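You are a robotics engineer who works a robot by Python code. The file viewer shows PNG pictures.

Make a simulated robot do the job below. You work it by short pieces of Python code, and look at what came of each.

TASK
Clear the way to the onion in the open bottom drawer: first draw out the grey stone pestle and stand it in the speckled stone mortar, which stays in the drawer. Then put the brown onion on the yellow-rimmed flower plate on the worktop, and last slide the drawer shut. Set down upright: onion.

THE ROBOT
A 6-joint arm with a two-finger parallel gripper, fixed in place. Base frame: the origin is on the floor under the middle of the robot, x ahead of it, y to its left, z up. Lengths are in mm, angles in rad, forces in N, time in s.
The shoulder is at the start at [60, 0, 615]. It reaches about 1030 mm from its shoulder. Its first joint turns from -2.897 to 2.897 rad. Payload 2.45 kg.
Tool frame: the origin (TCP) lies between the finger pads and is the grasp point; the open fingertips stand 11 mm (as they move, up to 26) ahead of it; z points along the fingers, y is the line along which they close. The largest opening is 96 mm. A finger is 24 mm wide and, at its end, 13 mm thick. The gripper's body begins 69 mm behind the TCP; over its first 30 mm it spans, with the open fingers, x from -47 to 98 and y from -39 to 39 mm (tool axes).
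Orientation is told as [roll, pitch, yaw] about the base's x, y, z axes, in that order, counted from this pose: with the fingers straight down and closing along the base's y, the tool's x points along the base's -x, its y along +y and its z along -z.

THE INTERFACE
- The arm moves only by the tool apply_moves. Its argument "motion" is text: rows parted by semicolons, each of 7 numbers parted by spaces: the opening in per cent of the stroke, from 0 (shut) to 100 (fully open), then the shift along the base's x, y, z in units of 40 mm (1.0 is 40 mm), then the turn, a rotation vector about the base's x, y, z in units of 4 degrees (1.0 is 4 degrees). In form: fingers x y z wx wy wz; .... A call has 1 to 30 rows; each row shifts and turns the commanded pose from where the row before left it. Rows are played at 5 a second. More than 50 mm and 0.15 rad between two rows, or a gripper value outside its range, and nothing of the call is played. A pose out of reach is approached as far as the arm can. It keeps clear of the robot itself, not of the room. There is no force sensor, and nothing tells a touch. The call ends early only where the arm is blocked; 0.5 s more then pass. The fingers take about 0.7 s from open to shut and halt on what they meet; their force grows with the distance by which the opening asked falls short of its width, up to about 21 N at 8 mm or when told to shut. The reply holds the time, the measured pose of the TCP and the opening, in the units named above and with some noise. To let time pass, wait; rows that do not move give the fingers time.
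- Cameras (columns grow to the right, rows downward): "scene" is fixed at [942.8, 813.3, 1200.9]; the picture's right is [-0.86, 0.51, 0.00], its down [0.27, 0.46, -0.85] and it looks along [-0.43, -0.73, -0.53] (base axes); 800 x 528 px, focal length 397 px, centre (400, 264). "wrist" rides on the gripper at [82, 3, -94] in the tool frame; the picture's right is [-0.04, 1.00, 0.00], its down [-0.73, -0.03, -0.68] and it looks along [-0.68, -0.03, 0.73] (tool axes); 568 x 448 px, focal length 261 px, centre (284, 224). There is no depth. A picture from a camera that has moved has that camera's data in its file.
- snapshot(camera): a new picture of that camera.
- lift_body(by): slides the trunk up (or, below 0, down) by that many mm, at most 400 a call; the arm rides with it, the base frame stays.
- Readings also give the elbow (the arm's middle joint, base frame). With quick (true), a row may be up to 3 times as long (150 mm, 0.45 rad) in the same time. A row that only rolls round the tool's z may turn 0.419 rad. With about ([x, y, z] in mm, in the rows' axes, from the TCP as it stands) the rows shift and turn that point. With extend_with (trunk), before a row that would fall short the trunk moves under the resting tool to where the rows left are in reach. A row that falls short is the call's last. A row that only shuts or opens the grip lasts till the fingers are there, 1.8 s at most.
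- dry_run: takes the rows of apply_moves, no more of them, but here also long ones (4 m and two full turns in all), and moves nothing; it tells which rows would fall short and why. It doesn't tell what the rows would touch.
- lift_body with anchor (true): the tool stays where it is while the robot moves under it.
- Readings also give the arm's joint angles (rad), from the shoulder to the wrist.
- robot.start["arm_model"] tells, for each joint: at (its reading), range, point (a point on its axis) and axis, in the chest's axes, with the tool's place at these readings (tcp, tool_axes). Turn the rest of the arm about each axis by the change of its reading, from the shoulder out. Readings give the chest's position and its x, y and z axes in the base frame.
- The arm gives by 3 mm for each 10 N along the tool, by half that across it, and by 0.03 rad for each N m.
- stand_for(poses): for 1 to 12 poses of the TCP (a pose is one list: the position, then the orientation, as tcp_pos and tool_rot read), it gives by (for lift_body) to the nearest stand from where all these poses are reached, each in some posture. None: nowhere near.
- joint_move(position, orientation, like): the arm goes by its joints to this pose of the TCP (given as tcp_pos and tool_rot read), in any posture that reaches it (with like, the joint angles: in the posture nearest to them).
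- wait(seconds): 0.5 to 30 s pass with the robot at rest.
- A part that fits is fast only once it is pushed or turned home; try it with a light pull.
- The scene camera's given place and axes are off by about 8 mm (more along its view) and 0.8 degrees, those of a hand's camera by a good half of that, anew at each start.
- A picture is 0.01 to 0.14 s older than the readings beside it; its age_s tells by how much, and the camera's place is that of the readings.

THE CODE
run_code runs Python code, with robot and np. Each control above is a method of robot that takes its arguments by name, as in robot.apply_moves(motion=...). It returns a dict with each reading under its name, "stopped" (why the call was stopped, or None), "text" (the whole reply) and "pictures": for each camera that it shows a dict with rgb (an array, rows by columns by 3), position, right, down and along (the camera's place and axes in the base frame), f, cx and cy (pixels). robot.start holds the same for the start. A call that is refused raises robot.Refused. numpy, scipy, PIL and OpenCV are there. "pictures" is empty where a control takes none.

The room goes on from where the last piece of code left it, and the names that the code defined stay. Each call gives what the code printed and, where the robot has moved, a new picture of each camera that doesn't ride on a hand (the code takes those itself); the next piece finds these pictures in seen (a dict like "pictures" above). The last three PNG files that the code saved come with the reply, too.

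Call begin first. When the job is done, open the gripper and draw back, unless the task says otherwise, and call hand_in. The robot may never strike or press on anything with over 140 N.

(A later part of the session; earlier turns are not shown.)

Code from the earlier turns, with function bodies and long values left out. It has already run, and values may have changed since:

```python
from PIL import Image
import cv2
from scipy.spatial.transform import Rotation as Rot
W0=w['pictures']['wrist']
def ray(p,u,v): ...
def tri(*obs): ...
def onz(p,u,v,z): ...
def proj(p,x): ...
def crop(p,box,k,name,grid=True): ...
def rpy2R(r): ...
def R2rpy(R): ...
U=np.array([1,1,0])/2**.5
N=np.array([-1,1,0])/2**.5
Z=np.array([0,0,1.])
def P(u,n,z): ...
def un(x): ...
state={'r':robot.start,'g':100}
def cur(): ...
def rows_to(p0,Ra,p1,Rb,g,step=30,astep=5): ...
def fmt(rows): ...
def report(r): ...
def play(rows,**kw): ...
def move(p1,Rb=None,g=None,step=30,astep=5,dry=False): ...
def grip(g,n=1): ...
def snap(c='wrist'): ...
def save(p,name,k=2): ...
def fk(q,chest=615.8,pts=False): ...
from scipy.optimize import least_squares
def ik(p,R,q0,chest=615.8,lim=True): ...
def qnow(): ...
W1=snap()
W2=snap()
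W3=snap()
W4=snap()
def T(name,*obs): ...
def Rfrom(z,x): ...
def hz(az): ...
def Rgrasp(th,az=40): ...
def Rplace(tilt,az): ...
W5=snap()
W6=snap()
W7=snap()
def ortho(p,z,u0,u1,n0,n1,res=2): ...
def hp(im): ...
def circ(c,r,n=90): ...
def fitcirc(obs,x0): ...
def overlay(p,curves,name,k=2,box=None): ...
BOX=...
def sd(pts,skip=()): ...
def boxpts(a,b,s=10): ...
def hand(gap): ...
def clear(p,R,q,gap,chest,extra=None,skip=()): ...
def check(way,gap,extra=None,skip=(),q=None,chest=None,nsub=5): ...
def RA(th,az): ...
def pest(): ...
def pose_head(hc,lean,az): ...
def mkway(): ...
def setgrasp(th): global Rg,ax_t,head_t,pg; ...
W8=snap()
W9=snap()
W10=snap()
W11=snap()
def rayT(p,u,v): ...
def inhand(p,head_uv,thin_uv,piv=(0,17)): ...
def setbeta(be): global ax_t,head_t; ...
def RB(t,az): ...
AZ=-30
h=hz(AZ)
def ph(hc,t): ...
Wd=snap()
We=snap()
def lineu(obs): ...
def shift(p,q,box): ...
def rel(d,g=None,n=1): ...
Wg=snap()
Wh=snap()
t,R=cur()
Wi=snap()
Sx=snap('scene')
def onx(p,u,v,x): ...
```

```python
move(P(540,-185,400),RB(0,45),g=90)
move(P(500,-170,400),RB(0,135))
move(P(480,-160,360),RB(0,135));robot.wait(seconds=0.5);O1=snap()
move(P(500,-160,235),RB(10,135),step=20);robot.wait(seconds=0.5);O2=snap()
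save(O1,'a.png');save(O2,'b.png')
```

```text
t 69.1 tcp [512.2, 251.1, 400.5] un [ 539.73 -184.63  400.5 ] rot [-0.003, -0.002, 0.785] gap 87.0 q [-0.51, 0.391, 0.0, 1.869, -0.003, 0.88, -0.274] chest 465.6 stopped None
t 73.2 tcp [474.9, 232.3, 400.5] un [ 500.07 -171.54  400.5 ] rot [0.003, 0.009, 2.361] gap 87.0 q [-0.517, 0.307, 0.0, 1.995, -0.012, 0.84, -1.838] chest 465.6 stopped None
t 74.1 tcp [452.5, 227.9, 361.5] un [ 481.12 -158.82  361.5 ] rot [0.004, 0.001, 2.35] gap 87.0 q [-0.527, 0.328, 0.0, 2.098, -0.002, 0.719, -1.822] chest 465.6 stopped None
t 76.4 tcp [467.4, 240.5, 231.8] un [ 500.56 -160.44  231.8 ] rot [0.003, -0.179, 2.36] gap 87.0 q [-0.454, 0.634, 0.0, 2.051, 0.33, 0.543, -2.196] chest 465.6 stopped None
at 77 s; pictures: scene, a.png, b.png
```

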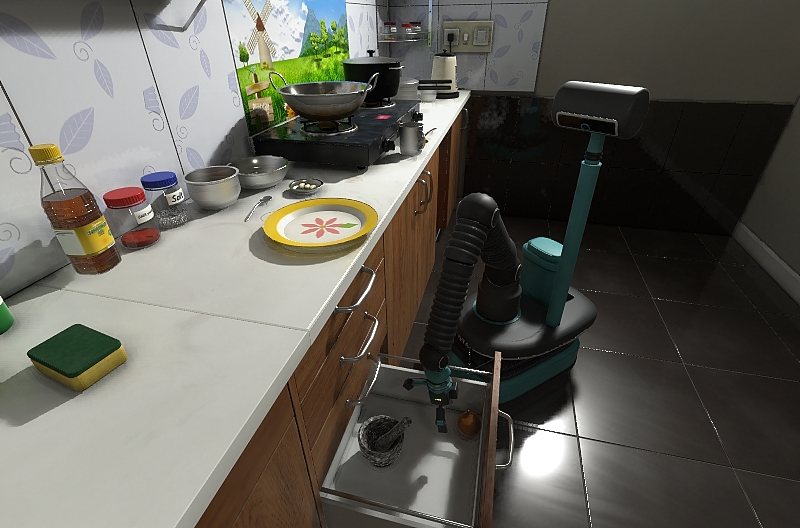

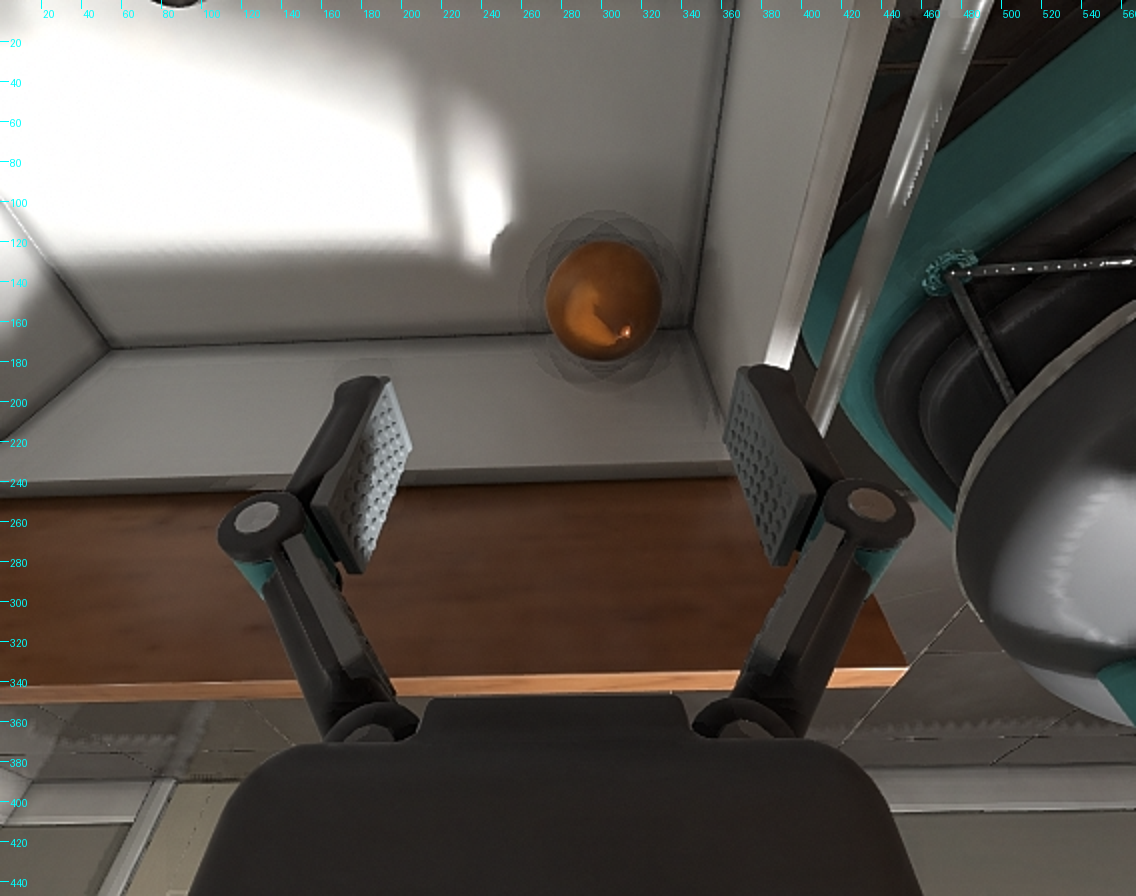

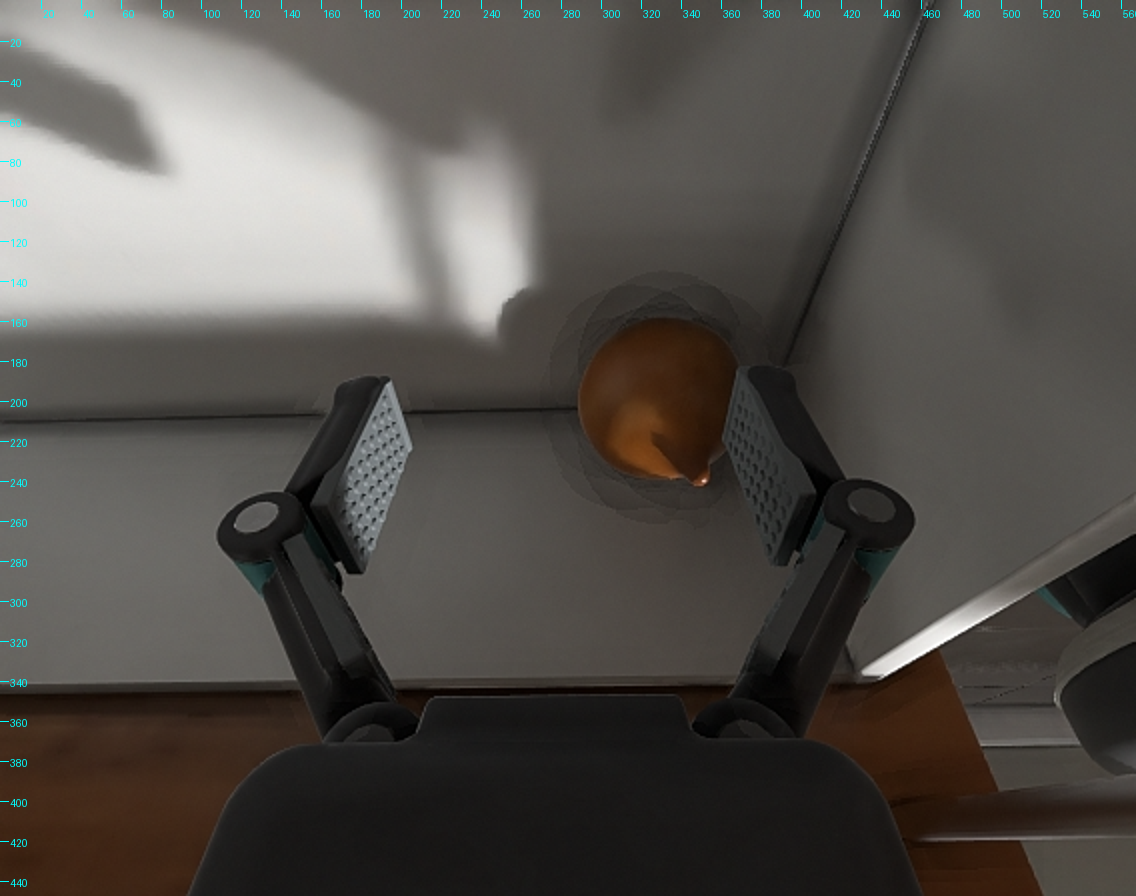

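```python
tracks={'tip':[(W1,590,74),(W2,606,169),(W3,744,184),(W4,513,195),(O1,626,333),(O2,702,482)],
 'ffc':[(W5,674,555),(W3,707,488),(W4,583,490),(W2,629,421),(O1,110,349),(W8,807,692),(W11,817,711)],
 'bb':[(W6,411,357),(W7,550,355)],
 'nbc':[(Wd,291,440),(We,237,217),(Wi,319,376)],
 'fbc':[(Wd,765,512),(We,778,291),(W3,397,494)],
 'thin':[(W5,485,118),(W6,765,108),(W8,559,137),(W9,562,176)],
 'ftn':[(W2,753,56),(W4,673,8),(O1,903,685)],
 'd3':[(Wd,1020,798),(We,945,573),(Wi,977,687)],
}
def adj(p,c):
    t,R=p['tcp'];dR=R@Rot.from_rotvec(c[3:6]).as_matrix()@R.T;q=dict(p)
    q['position']=p['position']+R@c[:3]
    for k in('right','down','along'):q[k]=dR@p[k]
    return q
def fcal(c):
    o=[]
    for k,ob in tracks.items():
        ob=[(adj(p,c),u/2,v/2) for p,u,v in ob];x,_=tri(*ob)
        for p,u,v in ob:o+=list(proj(p,x)-[u,v])
    return np.r_[o,c[:3]/3,c[3:6]/0.006]
print('before',np.sqrt(np.mean(fcal(np.zeros(6))**2)))
sc=least_squares(fcal,np.zeros(6),x_scale=[1,1,1,.003,.003,.003],loss='soft_l1');CAL=sc.x;print(CAL[:3],np.degrees(CAL[3:]),np.sqrt(np.mean(sc.fun**2)))
for k,ob in tracks.items(): T(k,*[(adj(p,CAL),u,v) for p,u,v in ob])
def osil(p,seed):
    im=p['rgb'].astype('f4');m=((im[...,0]>1.45*im[...,2]+4)).astype('u1');m=cv2.morphologyEx(m,cv2.MORPH_CLOSE,np.ones((3,3),'u1'))
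    n,lab=cv2.connectedComponents(m);m=(lab==lab[seed[1],seed[0]]).astype('u1')
    return max(cv2.findContours(m,cv2.RETR_EXTERNAL,cv2.CHAIN_APPROX_NONE)[0],key=len)[:,0]+.5
sil=[]
for p,seed,fl in [(O1,(300,150),lambda c:c[:,0]>0),(O2,(325,195),lambda c:(c[:,0]<358)&(c[:,1]<232)),(W3,(368,85),lambda c:c[:,1]>66),(W4,(265,92),lambda c:(c[:,1]>72)&(c[:,0]<284)),(W2,(306,82),lambda c:c[:,1]>66),(W5,(335,25),lambda c:c[:,1]>3),(W9,(460,30),lambda c:(c[:,1]>3)&(c[:,0]<560))]:
    c=osil(p,seed);c=c[fl(c)];pa=adj(p,CAL);sil.append((pa,c[::max(1,len(c)//40)]));print(len(c))
def fon(x):
    o=[];c=P(*x[:3]);S=np.array([1,1,x[3]/x[4]])
    for p,cs in sil:
        for u,v in cs:
            a,d=ray(p,u,v);a=(a-c)*S;dist=np.linalg.norm(a);d=d*S;d/=np.linalg.norm(d);o.append(np.linalg.norm(a-d*(a@d))-x[3]+.5*dist/261)
    return o
so=least_squares(fon,[463,-92,160,33,30],loss='soft_l1');print('onion',so.x,np.std(so.fun))
a1,a2=adj(O1,CAL),adj(O2,CAL)
def linen(obs,ax):
    A=[];B=[];I=[0,2] if ax=='n' else [1,2]
    for p,u,v in obs:
        o,d=ray(p,u/2,v/2);o=un(o)[I];d=un(d)[I];nn=np.array([-d[1],d[0]])/np.linalg.norm(d);A.append(nn);B.append(nn@o)
    return np.linalg.lstsq(np.array(A),np.array(B),rcond=None)[0]
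print('near floor line (u,z)',linen([(a1,712,180),(a2,833,240),(adj(W7,CAL),200,230)],'n'))
print('near wall top inner',linen([(a1,782,290),(a2,1000,583),(adj(W7,CAL),80,480)],'n'))
print('near rail',linen([(a1,872,260),(a2,1040,822),(adj(W3,CAL),800,100)],'n'))
print('front floor line (n,z)',linen([(a1,500,335),(a2,500,410),(adj(W5,CAL),740,140)],'u'))
print('front wall top',linen([(a1,560,467),(a2,560,683),(adj(W3,CAL),868,150)],'u'))
```

```text
before 1.350250046311504
[ 3.97  0.28 -2.54] [-0.11  0.31 -0.24] 0.7694871807914516
tip [449.9 -95.6 203.6] [1.4, 1.6, 1.5, 0.9, 0.6, 0.8]
ffc [815.  -53.8 127.9] [0.6, 1.0, 2.6, 1.5, 0.3, 1.3, 1.4]
bb [ 596.8 -320.8  157.2] [1.4, 1.4]
nbc [ 395.3 -432.6  127.3] [1.4, 0.4, 1.0]
fbc [ 817.9 -434.9  124.8] [1.6, 1.5, 2.4]
thin [ 496.  -161.   150.1] [1.2, 0.4, 1.3, 0.7]
ftn [351.3 -23.9 367.4] [0.7, 0.7, 1.3]
d3 [ 857.4 -371.8  371.4] [0.8, 0.1, 0.9]
170
122
122
95
99
145
199
onion [459.65 -88.17 154.01  36.78  31.86] 1.4938707373879638
near floor line (u,z) [393.64 121.96]
near wall top inner [395.72 265.64]
near rail [388.76 308.44]
front floor line (n,z) [-53.34 128.06]
front wall top [-55.45 265.56]
at 77 s; pictures: none, as the robot has not moved
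```

```python
crop(O2,(270,140,390,260),7,'a.png')
BOX['near']=([378,-450,100],[396,-40,316]);BOX['floor']=([383,-450,100],[845,-40,127]);BOX['fwall']=([383,-56,100],[845,-24,267]);BOX['front']=([350,-44,100],[868,-23,368])
for k in('h1','h2','h3'):BOX[k][1][1]=-330
def hand(gap):
    tip=26-15*(gap/96)**3
    return {'body':boxpts([-47,-39,-120],[47,39,-69]),'cam':boxpts([47,-20,-115],[102,22,-69]),
     'fing':np.vstack([boxpts([-12,gap/2,-25],[12,gap/2+13,tip],6),boxpts([-12,-gap/2-13,-25],[12,-gap/2,tip],6)]),
     'knuck':np.vstack([boxpts([-14,gap/2,tip-56],[14,gap/2+18,tip-38],6),boxpts([-14,-gap/2-18,tip-56],[14,-gap/2,tip-38],6)])}
OC=P(460,-88.5,156)
Ro=Rot.from_rotvec(N*np.radians(3)).as_matrix()@RB(20,135);print(un(Ro[:,2]))
po=OC-Ro[:,2]*3
dapp=RB(20,135)[:,2]
check([cur(),(po-dapp*65+U*6,Ro),(po,Ro)],84,skip=('onion',))
move(po-dapp*65+U*6,Ro,g=87,step=12,astep=3);robot.wait(seconds=0.5);O3=snap()
def ell(c): return [circ([c[0],c[1],c[2]+31*np.sin(a)],36*np.cos(a)) for a in (-.6,0,.6)]
overlay(adj(O3,CAL),ell(un(OC))+[[P(395,-200,126),P(395,-54,126),P(600,-54,126)],[P(396,-150,266),P(396,-55,266)]],'b.png')
```

```text
[-0.05  0.34 -0.94]
[ 466. -112.  220.] [-0.46  0.65  2.13  0.57  0.61 -2.4 ] [(11, 'knuck', 'near'), (14, 'fing', 'near'), (34, 'body', 'near'), (39, 'fing', 'fwall'), (43, 'wrist', 'near')]
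[460. -90. 159.] [-0.51  0.78  2.14  0.74  0.49 -2.54] [(5, 'knuck', 'near'), (8, 'fing', 'near'), (10, 'fing', 'floor'), (13, 'body', 'fwall'), (17, 'fing', 'fwall')]
t 78.5 tcp [408.6, 250.9, 222.5] un [ 466.34 -111.51  222.5 ] rot [0.042, -0.346, 2.336] gap 83.4 q [-0.464, 0.642, 0.0, 2.136, 0.585, 0.595, -2.405] chest 465.6 stopped None
at 79 s; pictures: scene, a.png, b.png
```

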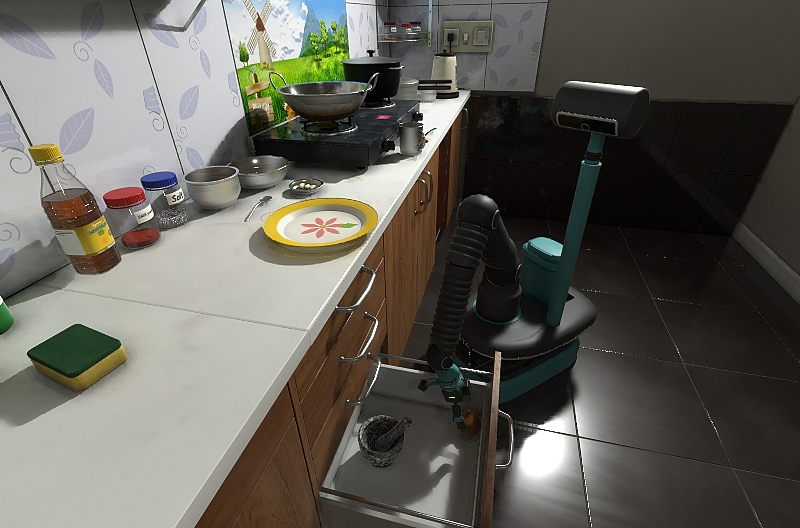

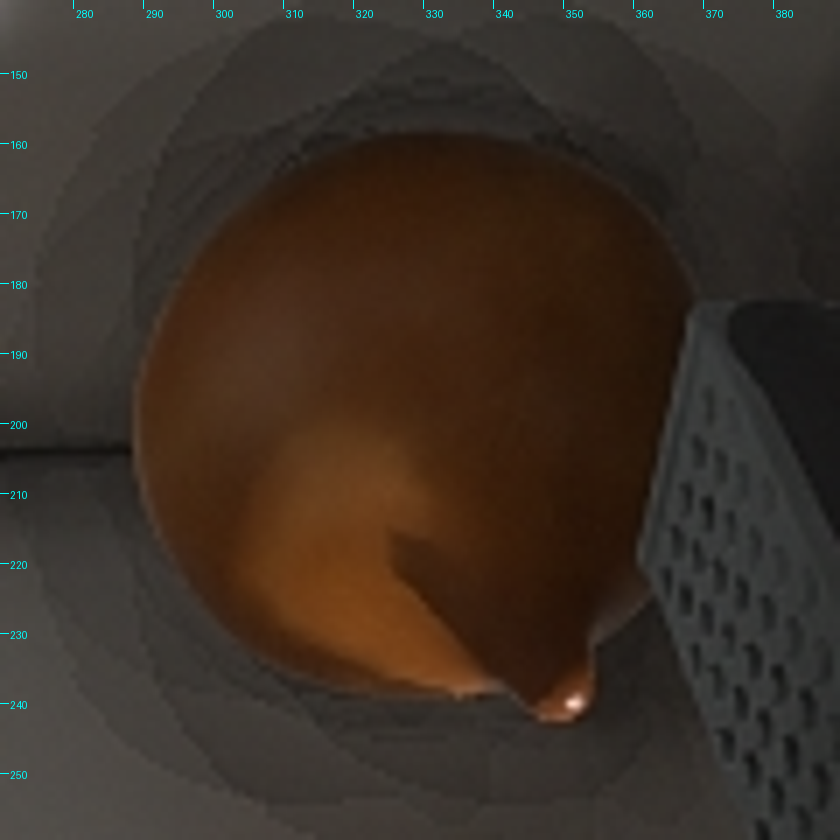

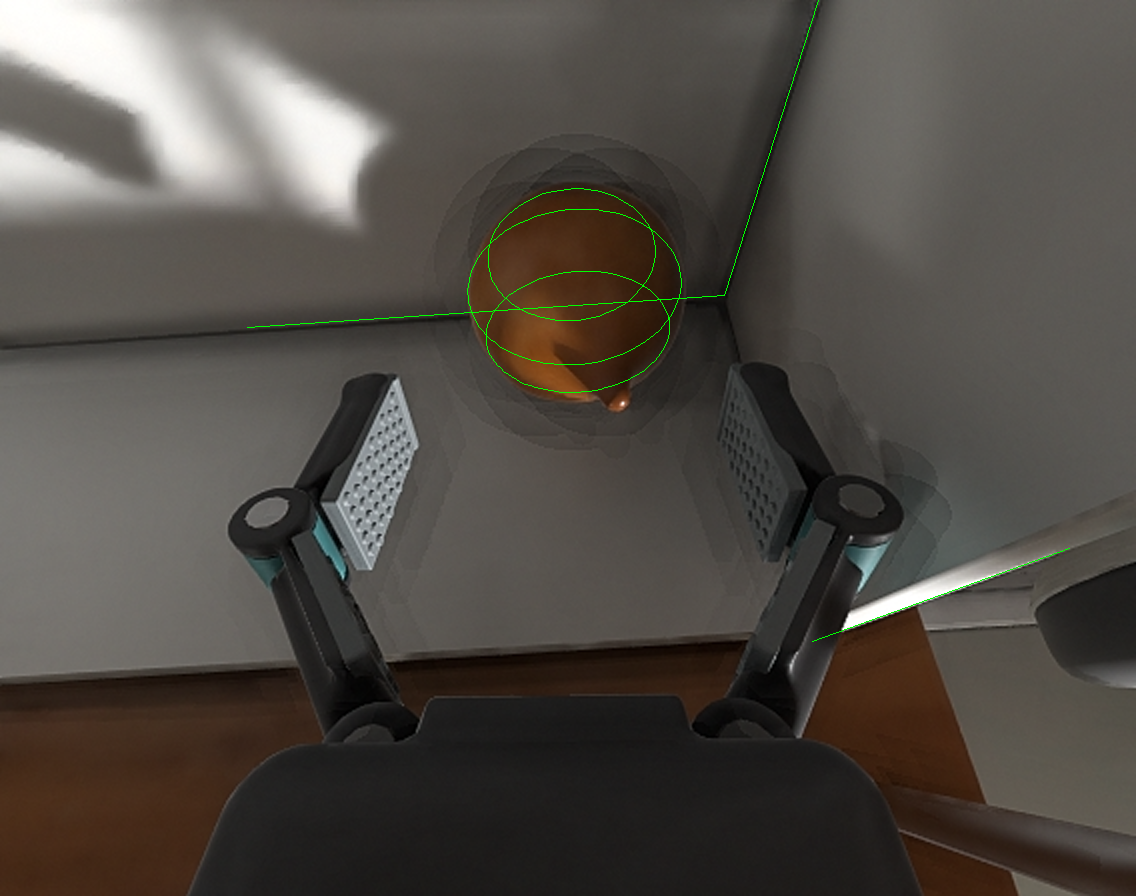

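```python
move(po-dapp*30+U*2,Ro,step=8);O4=snap()
move(po,Ro,step=6);O5=snap()
overlay(adj(O4,CAL),ell(un(OC)),'a.png');overlay(adj(O5,CAL),ell(un(OC)),'b.png')
```

```text
t 80.4 tcp [396.4, 256.2, 186.4] un [461.46 -99.14 186.4 ] rot [0.056, -0.355, 2.341] gap 83.4 q [-0.485, 0.721, 0.0, 2.136, 0.654, 0.541, -2.475] chest 465.6 stopped None
t 81.8 tcp [387.8, 262.3, 157.6] un [459.69 -88.74 157.6 ] rot [0.067, -0.341, 2.331] gap 83.4 q [-0.511, 0.784, 0.0, 2.133, 0.719, 0.485, -2.513] chest 465.6 stopped None
at 82 s; pictures: scene, a.png, b.png
```

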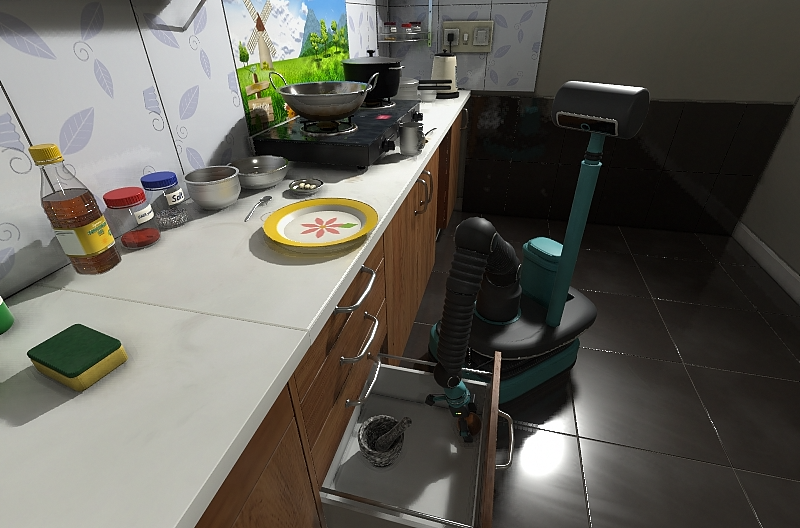

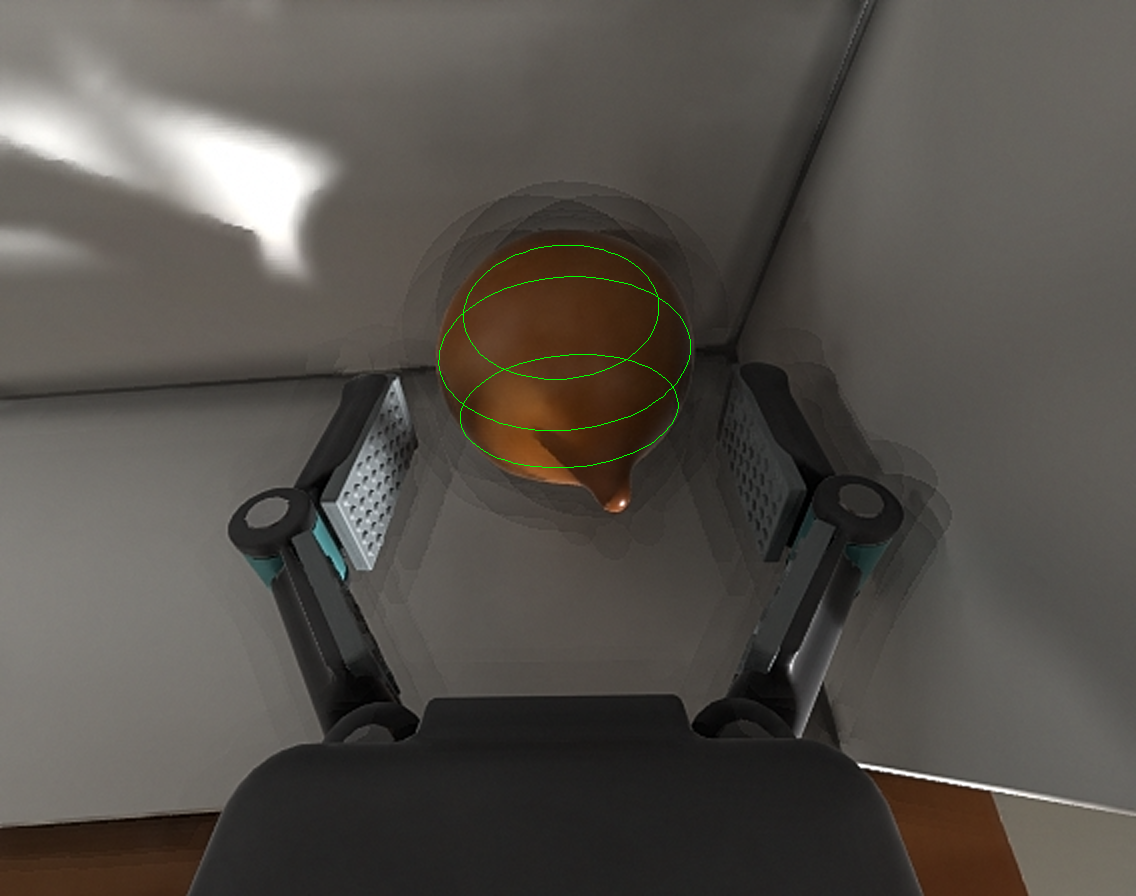

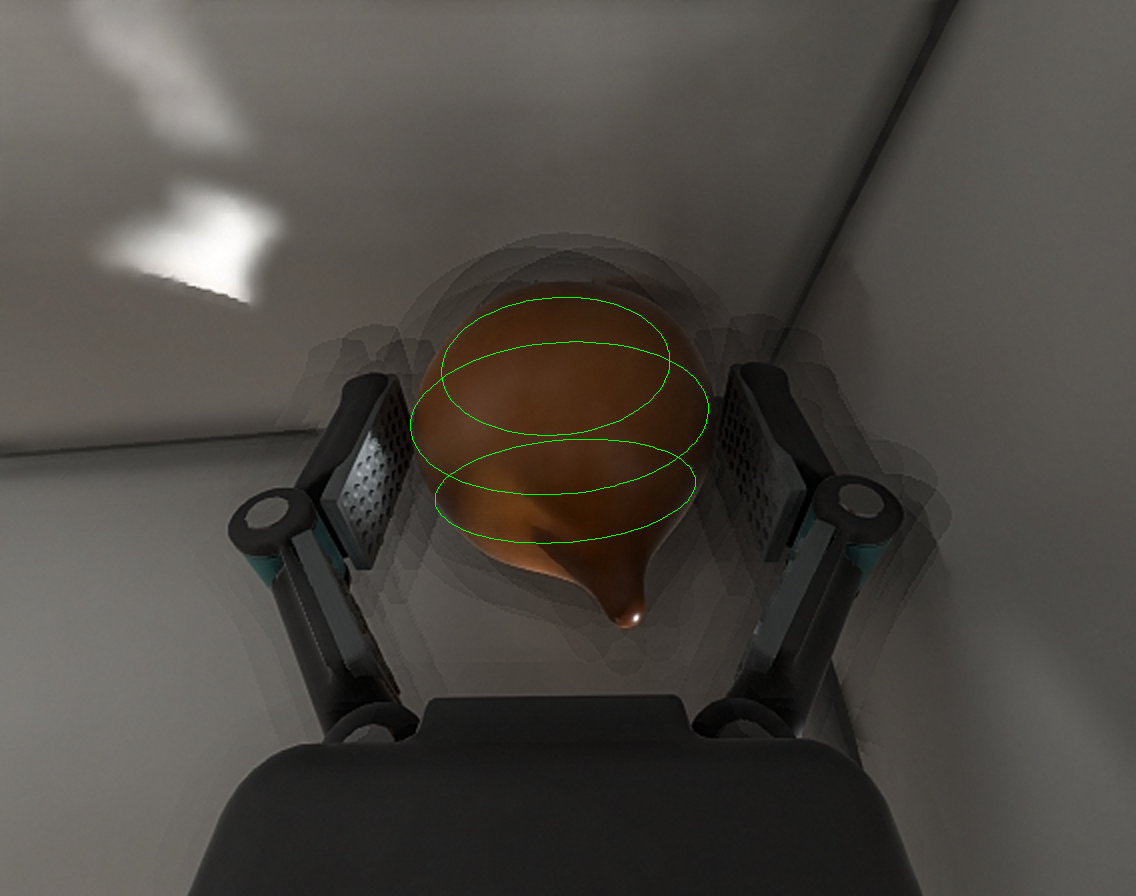

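```python
grip(76);grip(60,2);O6=snap();pO,RO=cur()
move(pO+P(8,-15,35),RO,step=8);O7=snap()
save(O6,'a.png');save(O7,'b.png')
```

```text
t 82.6 tcp [387.9, 262.4, 157.9] un [459.83 -88.74 157.9 ] rot [0.067, -0.341, 2.331] gap 72.9 q [-0.511, 0.784, 0.0, 2.133, 0.717, 0.487, -2.512] chest 465.6 stopped None
t 83.6 tcp [387.9, 262.3, 157.9] un [459.76 -88.81 157.9 ] rot [0.067, -0.341, 2.331] gap 71.6 q [-0.511, 0.784, 0.0, 2.133, 0.716, 0.487, -2.512] chest 465.6 stopped None
t 85.0 tcp [404.7, 256.4, 193.6] un [ 467.47 -104.86  193.6 ] rot [0.067, -0.341, 2.331] gap 71.6 q [-0.483, 0.709, 0.0, 2.115, 0.602, 0.564, -2.412] chest 465.6 stopped None
at 85 s; pictures: scene, a.png, b.png
```

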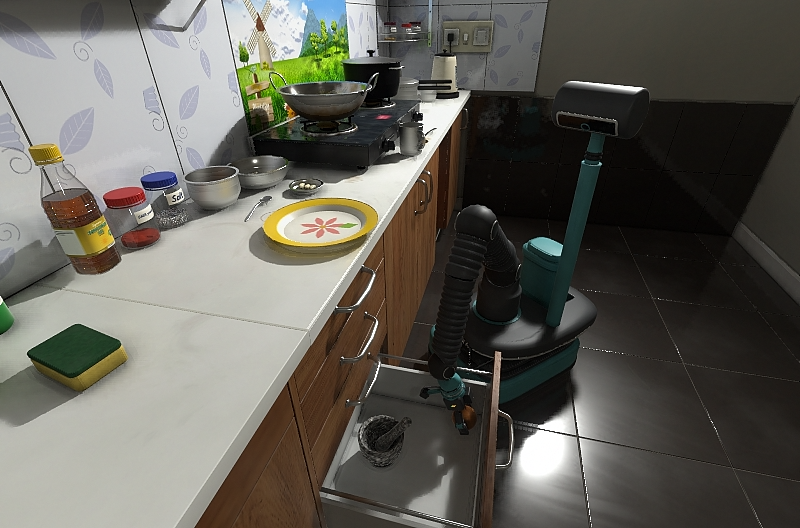

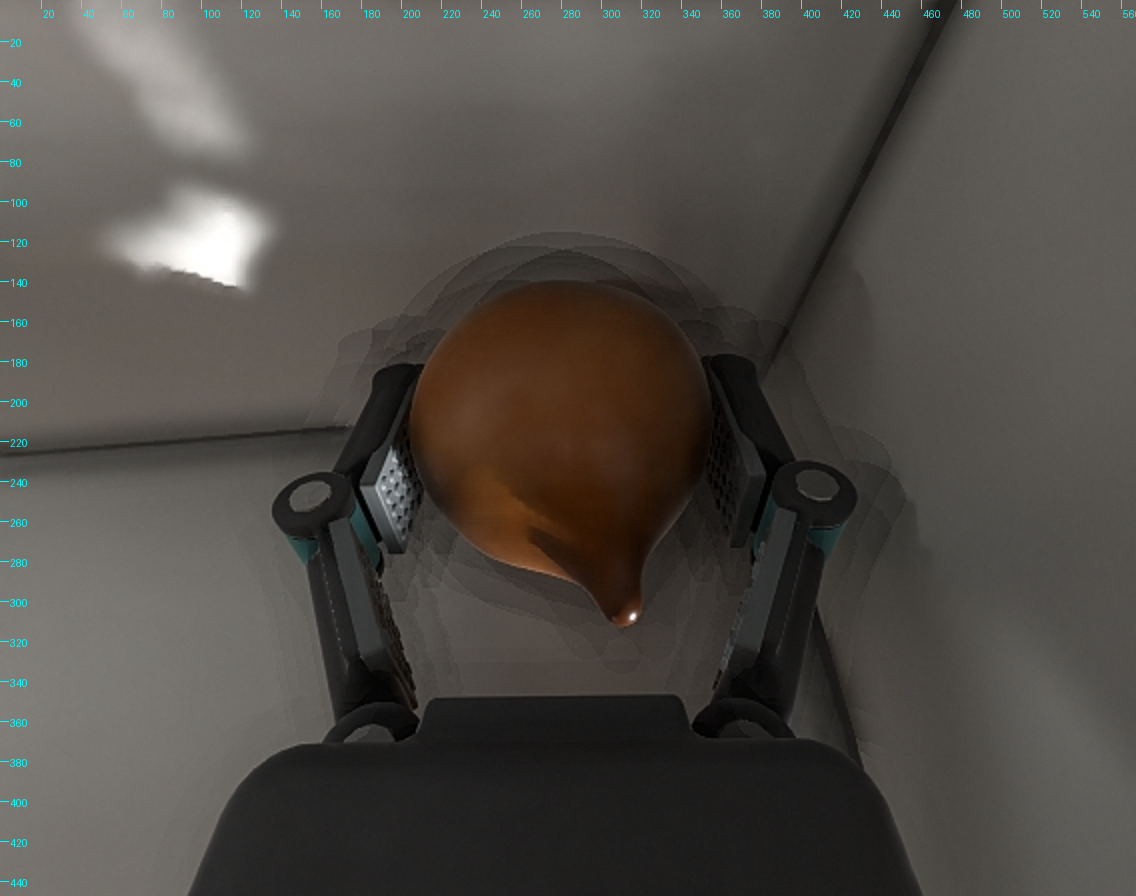

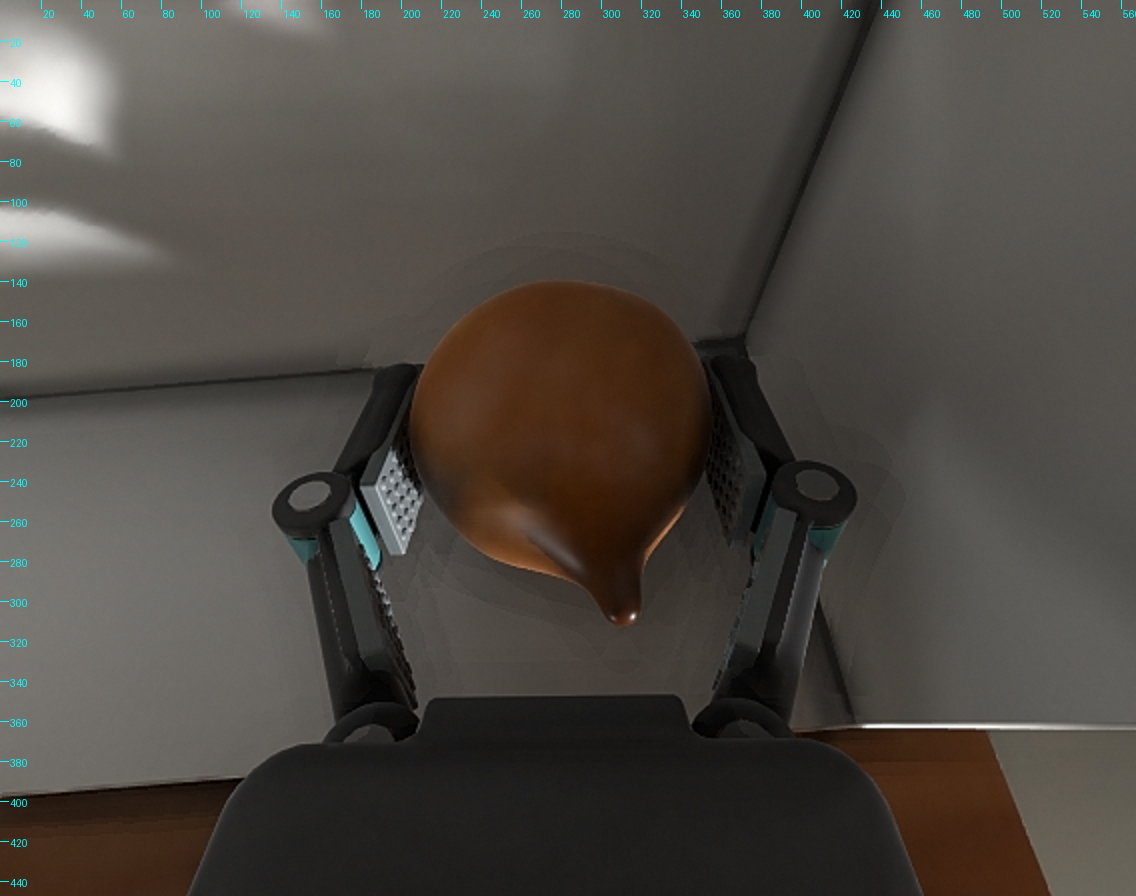

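```python
tipw=T('tip',*[(adj(p,CAL),u,v) for p,u,v in [(W3,743,184),(W4,513,195),(O1,624,333),(O2,699,481),(O3,619,403),(O4,616,503),(O5,627,617)]])
def yawR(a): return Rot.from_rotvec([0,0,np.radians(a)]).as_matrix()@RO
way=[cur(),(P(500,-125,300),RO),(P(520,-130,460),yawR(-40)),(P(520,-150,470),yawR(-100))]
check(way,72,skip=('onion',),extra={'on':(np.zeros((1,3)),38)})
```

```text
tip [450.3 -95.2 202.1] [2.0, 0.5, 1.2, 1.6, 0.8, 0.8, 0.6]
[ 500. -125.  300.] [-0.46  0.54  2.01  0.42  0.81 -2.21] [(15, 'on', 'fwall'), (25, 'knuck', 'near'), (27, 'on', 'front'), (28, 'fing', 'near'), (35, 'fing', 'fwall')]
[ 520. -130.  460.] [-0.45  0.22  1.98  0.43  0.92 -1.46] [(44, 'on', 'front'), (50, 'fing', 'front'), (58, 'fing', 'near'), (58, 'on', 'fwall'), (62, 'knuck', 'near')]
[ 520. -150.  470.] [-0.52  0.11  2.1   0.15  0.6  -0.19] [(91, 'fing', 'front'), (92, 'on', 'front'), (99, 'fore', 'h1'), (99, 'wj', 'h1'), (108, 'wrist', 'h1')]
at 85 s; pictures: none, as the robot has not moved
```

```python
for p,R in way[1:]: move(p,R,step=20,astep=4)
r=robot.lift_body(by=150);state['r']=r;report(r)
move(P(560,-160,1000),yawR(-100),step=30)
O8=snap();save(O8,'a.png')
```

```text
t 86.7 tcp [442.6, 266.8, 300.9] un [ 501.62 -124.31  300.9 ] rot [0.067, -0.341, 2.331] gap 71.6 q [-0.466, 0.534, 0.0, 2.004, 0.424, 0.819, -2.201] chest 465.6 stopped None
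t 89.4 tcp [458.0, 275.0, 458.9] un [ 518.31 -129.4   458.9 ] rot [0.065, -0.341, 1.639] gap 71.6 q [-0.45, 0.222, 0.0, 1.981, 0.435, 0.916, -1.463] chest 465.6 stopped None
t 93.0 tcp [475.6, 263.1, 470.9] un [ 522.34 -150.26  470.9 ] rot [0.062, -0.342, 0.582] gap 71.6 q [-0.529, 0.108, 0.0, 2.098, 0.141, 0.602, -0.166] chest 465.6 stopped None
t 95.4 tcp [474.9, 262.7, 620.7] un [ 521.56 -150.05  620.7 ] rot [0.061, -0.342, 0.583] gap 71.6 q [-0.527, 0.103, 0.0, 2.098, 0.14, 0.607, -0.168] chest 612.2 stopped None
t 98.4 tcp [509.1, 281.7, 997.4] un [ 559.18 -160.8   997.4 ] rot [0.073, -0.345, 0.579] gap 71.6 q [-0.52, 0.201, 0.0, 0.948, 0.093, 1.653, -0.047] chest 612.2 stopped None
at 98 s; pictures: scene, a.png
```

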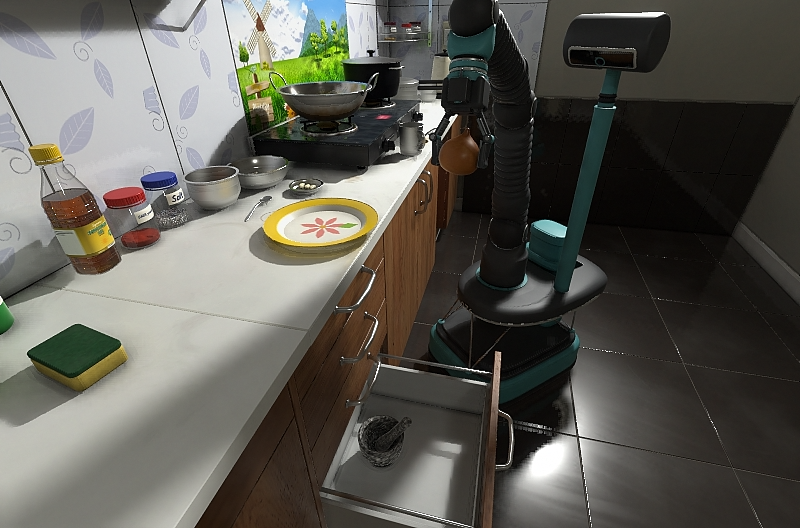

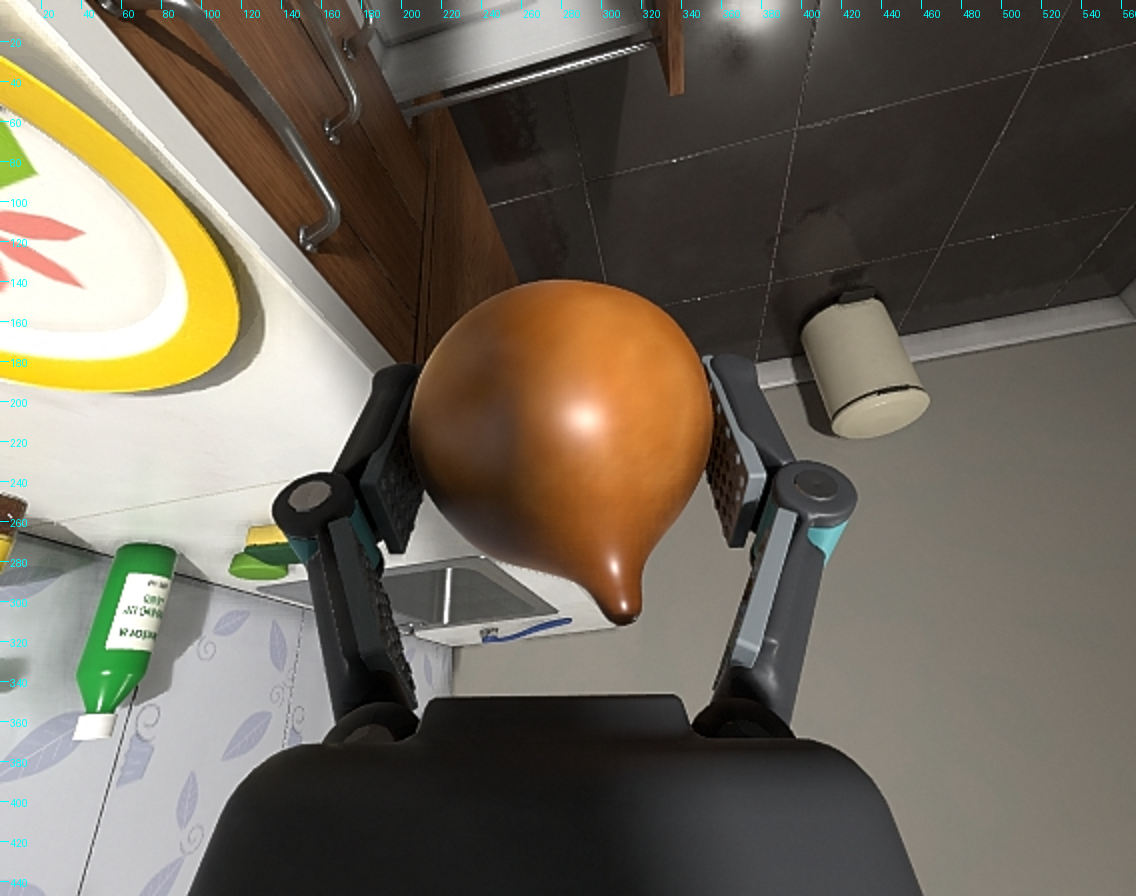

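```python
oc_t=RO.T@(P(459.6,-88.2,155.5)-pO);tip_t=RO.T@(tipw-pO);oax_t=(tip_t-oc_t)/np.linalg.norm(tip_t-oc_t);print(oc_t,tip_t,oax_t,RO.T@Z)
def Ronion(t,az,axt):
    # tool pose with the onion's axis tilted back by t (deg) from vertical, hand heading az
    h=hz(az);a=np.cos(np.radians(t))*Z-np.sin(np.radians(t))*h;y=np.cross(Z,h)
    A=np.c_[a,y,np.cross(a,y)];yt=np.array([0,1.,0]);yt-=axt*(yt@axt);yt/=np.linalg.norm(yt);B=np.c_[axt,yt,np.cross(axt,yt)]
    return A@B.T
R1=Ronion(19,40,oax_t);p1=P(740,-170,1030)
move(p1,R1,dry=True)
move(p1,R1,step=25,astep=3);V1=snap('scene')
move(P(800,-170,1040),Ronion(55,40,oax_t),step=20,astep=3);V2=snap('scene')
ims=[]
for V in (V1,V2):
    c=proj(V,V['tcp'][0]).astype(int);ims.append(cv2.resize(V['rgb'][c[1]-55:c[1]+45,c[0]-50:c[0]+50],None,fx=7,fy=7,interpolation=cv2.INTER_CUBIC))
Image.fromarray(np.hstack(ims)).save('a.png')
```

```text
[0.23 0.01 2.47] [ -8.51  12.26 -43.12] [-0.18  0.26 -0.95] [-0.33  0.06 -0.94]
would fall short: row 2, 3 (row 2: the arm is stretched; short by 26.0 mm and 0.035 rad; no clear posture reaches the last pose from here; it does with the tool turned by [0.367, -0.367, -0.122] rad about the base axes; with extend_with the robot looks for a place from which the rows are in reach)
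t 99.7 tcp [578.8, 344.3, 1016.7] un [ 652.73 -165.82 1016.7 ] rot [0.179, -0.429, 0.619] gap 71.6 q [-0.508, 0.628, 0.0, 0.208, 0.236, 1.888, -0.03] chest 615.4 stopped None
t 102.9 tcp [683.0, 446.1, 1040.8] un [ 798.39 -167.51 1040.8 ] rot [0.346, -1.139, 0.594] gap 71.6 q [-0.499, 0.482, 0.0, 0.757, 0.581, 0.867, -0.445] chest 615.1 stopped None
at 103 s; pictures: scene, a.png
```

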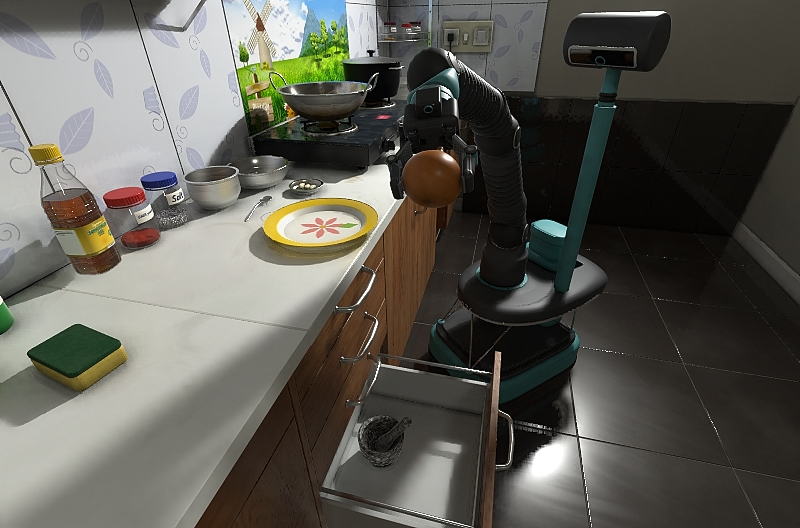

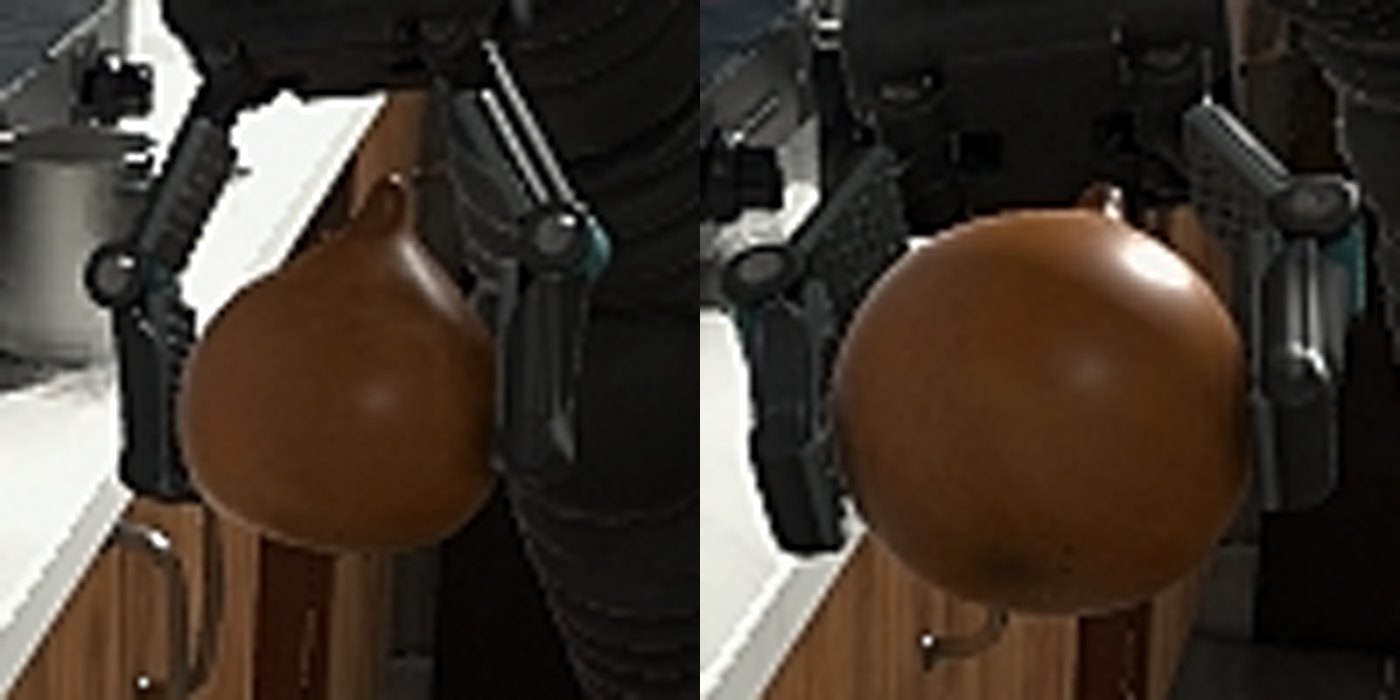

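```python
up_t=RO.T@Z;mid_t=0.55*up_t+0.45*oax_t;mid_t/=np.linalg.norm(mid_t)
Rp=Ronion(0,10,mid_t);print(R2rpy(Rp))
PC=T('plate c',(adj(W1,CAL),79,437),(adj(W0,CAL),596,524))
check([cur(),(P(600,-200,950),Ronion(10,25,mid_t)),(P(530,-340,925),Rp),(PC+Z*100,Rp)],72,skip=('onion',))
move(P(600,-200,950),Ronion(10,25,mid_t),step=25,astep=4)
move(P(520,-350,935),Rp,step=20,astep=4);robot.wait(seconds=.5);P1=snap();save(P1,'a.png')
```

```text
[ 0.16 -0.27  0.13]
Traceback (most recent call last):
  File "code37", line 4, in <module>
    PC=T('plate c',(adj(W1,CAL),79,437),(adj(W0,CAL),596,524))
                                         ~~~^^^^^^^^
  File "code30", line 12, in adj
    t,R=p['tcp'];dR=R@Rot.from_rotvec(c[3:6]).as_matrix()@R.T;q=dict(p)
        ~^^^^^^^
KeyError: 'tcp'
at 103 s; pictures: none, as the robot has not moved
```

```python
W0=dict(W0);W0['tcp']=(np.array(robot.start['tcp_pos']),rpy2R(robot.start['tool_rot']))
PC=T('plate c',(adj(W1,CAL),79,437),(adj(W0,CAL),596,524))
check([cur(),(P(600,-200,950),Ronion(10,25,mid_t)),(P(520,-350,935),Rp),(PC+Z*100,Rp)],72,skip=('onion',))
move(P(600,-200,950),Ronion(10,25,mid_t),step=25,astep=4)
move(P(520,-350,935),Rp,step=20,astep=4);robot.wait(seconds=.5);P1=snap();save(P1,'a.png')
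```

```text
plate c [ 551.9 -441.6  827.3] [0.5, 0.5]
[ 600. -200.  950.] [-0.46  0.19  1.13  0.14  1.36  0.03] [(134, 'fing', 'top'), (157, 'knuck', 'top'), (182, 'fing', 'cab'), (192, 'upper', 'top'), (199, 'body', 'top')]
[ 520. -350.  935.] [-0.15  0.27  1.04  0.15  1.56  0.02] [(86, 'fing', 'top'), (116, 'fing', 'cab'), (121, 'knuck', 'top'), (151, 'knuck', 'cab'), (153, 'cam', 'top')]
[ 552. -442.  927.] [-0.06  0.56  0.59  0.18  1.73 -0.04] [(78, 'fing', 'top'), (102, 'upper', 'top'), (108, 'fing', 'cab'), (113, 'knuck', 'top'), (119, 'fore', 'top')]
t 105.7 tcp [564.1, 283.0, 948.3] un [ 598.99 -198.77  948.3 ] rot [0.172, -0.446, 0.388] gap 71.6 q [-0.456, 0.188, 0.0, 1.143, 0.145, 1.356, 0.031] chest 615.1 stopped None
t 108.0 tcp [615.9, 118.0, 935.8] un [ 518.95 -352.07  935.8 ] rot [0.154, -0.274, 0.132] gap 71.6 q [-0.152, 0.267, 0.0, 1.033, 0.148, 1.564, 0.019] chest 615.1 stopped None
at 109 s; pictures: scene, a.png
```

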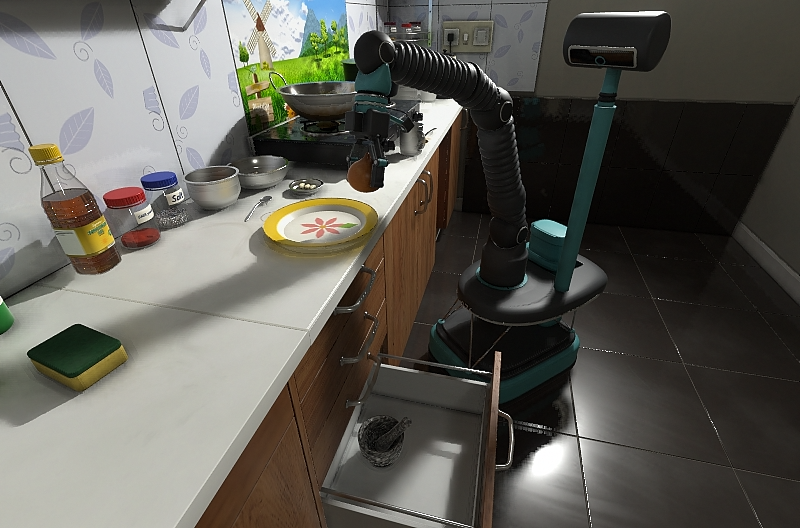

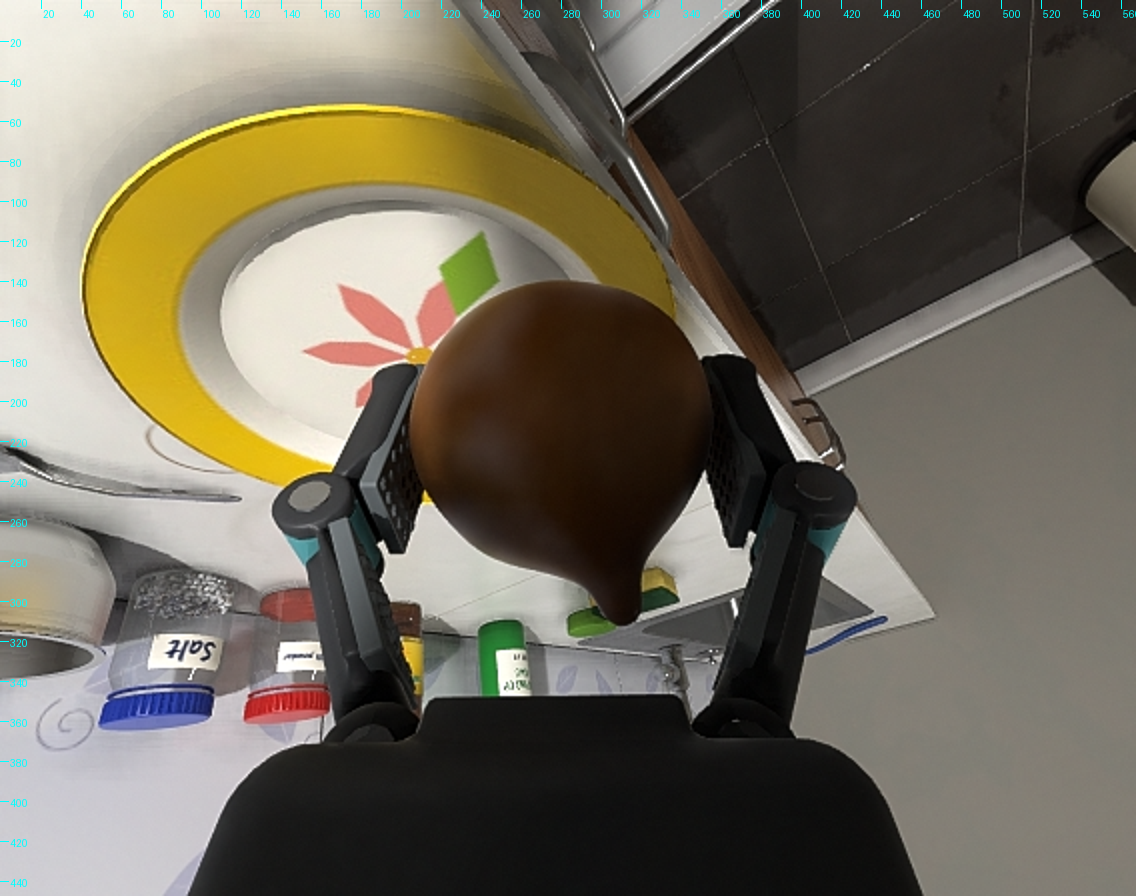

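```python
PC=T('plate c',(adj(W1,CAL),79,437),(adj(W0,CAL),596,524),(adj(P1,CAL),419,355))
T('leaf',(adj(W1,CAL),160,397),(adj(W0,CAL),636,463),(adj(P1,CAL),483,231))
T('leaf side',(adj(W1,CAL),162,423),(adj(O8,CAL),37,172),(adj(P1,CAL),499,279))
a=adj(P1,CAL);tips=[onx(a,*q,12) for q in [(418,364),(376,371),(706,356),(752,362)]];print(np.array(tips))
pts=np.array([[sx*12,t[1],t[2]] for t in tips for sx in(-1,1)])
for w_ in (0,.25,.45):
    m=(1-w_)*up_t+w_*oax_t;m/=np.linalg.norm(m);R=Ronion(0,10,m);print(w_,(pts@R.T)[:,2].min(),R2rpy(R))
# onion's lowest point from the side view
print(un(pO))
```

```text
plate c [ 550.7 -441.3  827.9] [0.7, 1.0, 1.4]
leaf [ 522.5 -371.9  828.4] [0.7, 1.3, 1.0]
leaf side [ 545.6 -386.4  824.1] [0.7, 0.2, 0.6]
[[ 12.   -37.3   17.13]
 [ 12.   -47.55  14.52]
 [ 12.    36.59  16.52]
 [ 12.    47.31  13.15]]
0 -22.477904067714316 [ 0.07 -0.34  0.15]
0.25 -23.986646211921308 [ 0.12 -0.3   0.14]
0.45 -25.13730041563482 [ 0.16 -0.27  0.13]
[459.76 -88.81 157.9 ]
at 109 s; pictures: none, as the robot has not moved
```

```python
tg=PC-Rp@oc_t;tg[2]=0
move(tg+Z*915,Rp,step=15)
move(tg+Z*866,Rp,step=8);robot.wait(seconds=.5)
Pa=snap();z0=None
zs=[]
r=rel([0,0,0]);z0=r['tcp_pos'][2]
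for k in range(1,9):
    r=rel([0,0,-2]);z=r['tcp_pos'][2];lag=z-(z0-2*k);print('lag',round(lag,1))
    if lag>1.5:break
Pb=snap();save(Pb,'a.png')
Sx=snap('scene');crop(Sx,(260,150,400,260),8,'c.png')
```

```text
t 110.4 tcp [702.4, 77.5, 914.2] un [ 551.47 -441.87  914.2 ] rot [0.155, -0.276, 0.129] gap 71.6 q [-0.063, 0.518, 0.0, 0.707, 0.173, 1.651, -0.054] chest 615.2 stopped None
t 112.1 tcp [700.8, 77.0, 866.0] un [ 549.99 -441.09  866.  ] rot [0.158, -0.266, 0.13] gap 71.6 q [-0.059, 0.454, 0.0, 0.944, 0.178, 1.489, -0.084] chest 615.1 stopped None
t 112.8 tcp [700.9, 76.9, 866.0] un [ 549.99 -441.23  866.  ] rot [0.158, -0.266, 0.13] gap 71.6 q [-0.059, 0.454, 0.0, 0.942, 0.178, 1.491, -0.084] chest 615.1 stopped None
t 113.5 tcp [702.8, 77.4, 864.5] un [ 551.68 -442.22  864.5 ] rot [0.157, -0.266, 0.139] gap 71.6 q [-0.059, 0.456, 0.0, 0.946, 0.18, 1.487, -0.093] chest 615.1 stopped None
lag 0.5
t 114.2 tcp [701.6, 76.5, 861.3] un [ 550.2  -442.01  861.3 ] rot [0.157, -0.266, 0.139] gap 71.6 q [-0.059, 0.452, 0.0, 0.958, 0.18, 1.478, -0.094] chest 615.1 stopped None
lag -0.7
t 114.7 tcp [701.7, 77.7, 858.7] un [ 551.12 -441.23  858.7 ] rot [0.157, -0.266, 0.139] gap 71.6 q [-0.061, 0.452, 0.0, 0.963, 0.18, 1.475, -0.094] chest 615.1 stopped None
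lag -1.3
t 115.2 tcp [701.3, 78.7, 858.0] un [ 551.54 -440.24  858.  ] rot [0.157, -0.266, 0.139] gap 71.6 q [-0.059, 0.449, 0.0, 0.97, 0.182, 1.47, -0.096] chest 615.1 stopped None
lag 0.0
t 115.6 tcp [701.3, 78.7, 858.0] un [ 551.54 -440.24  858.  ] rot [0.157, -0.267, 0.139] gap 71.6 q [-0.059, 0.449, 0.0, 0.972, 0.18, 1.468, -0.096] chest 615.2 stopped None
lag 2.0
at 116 s; pictures: scene, a.png, c.png
```

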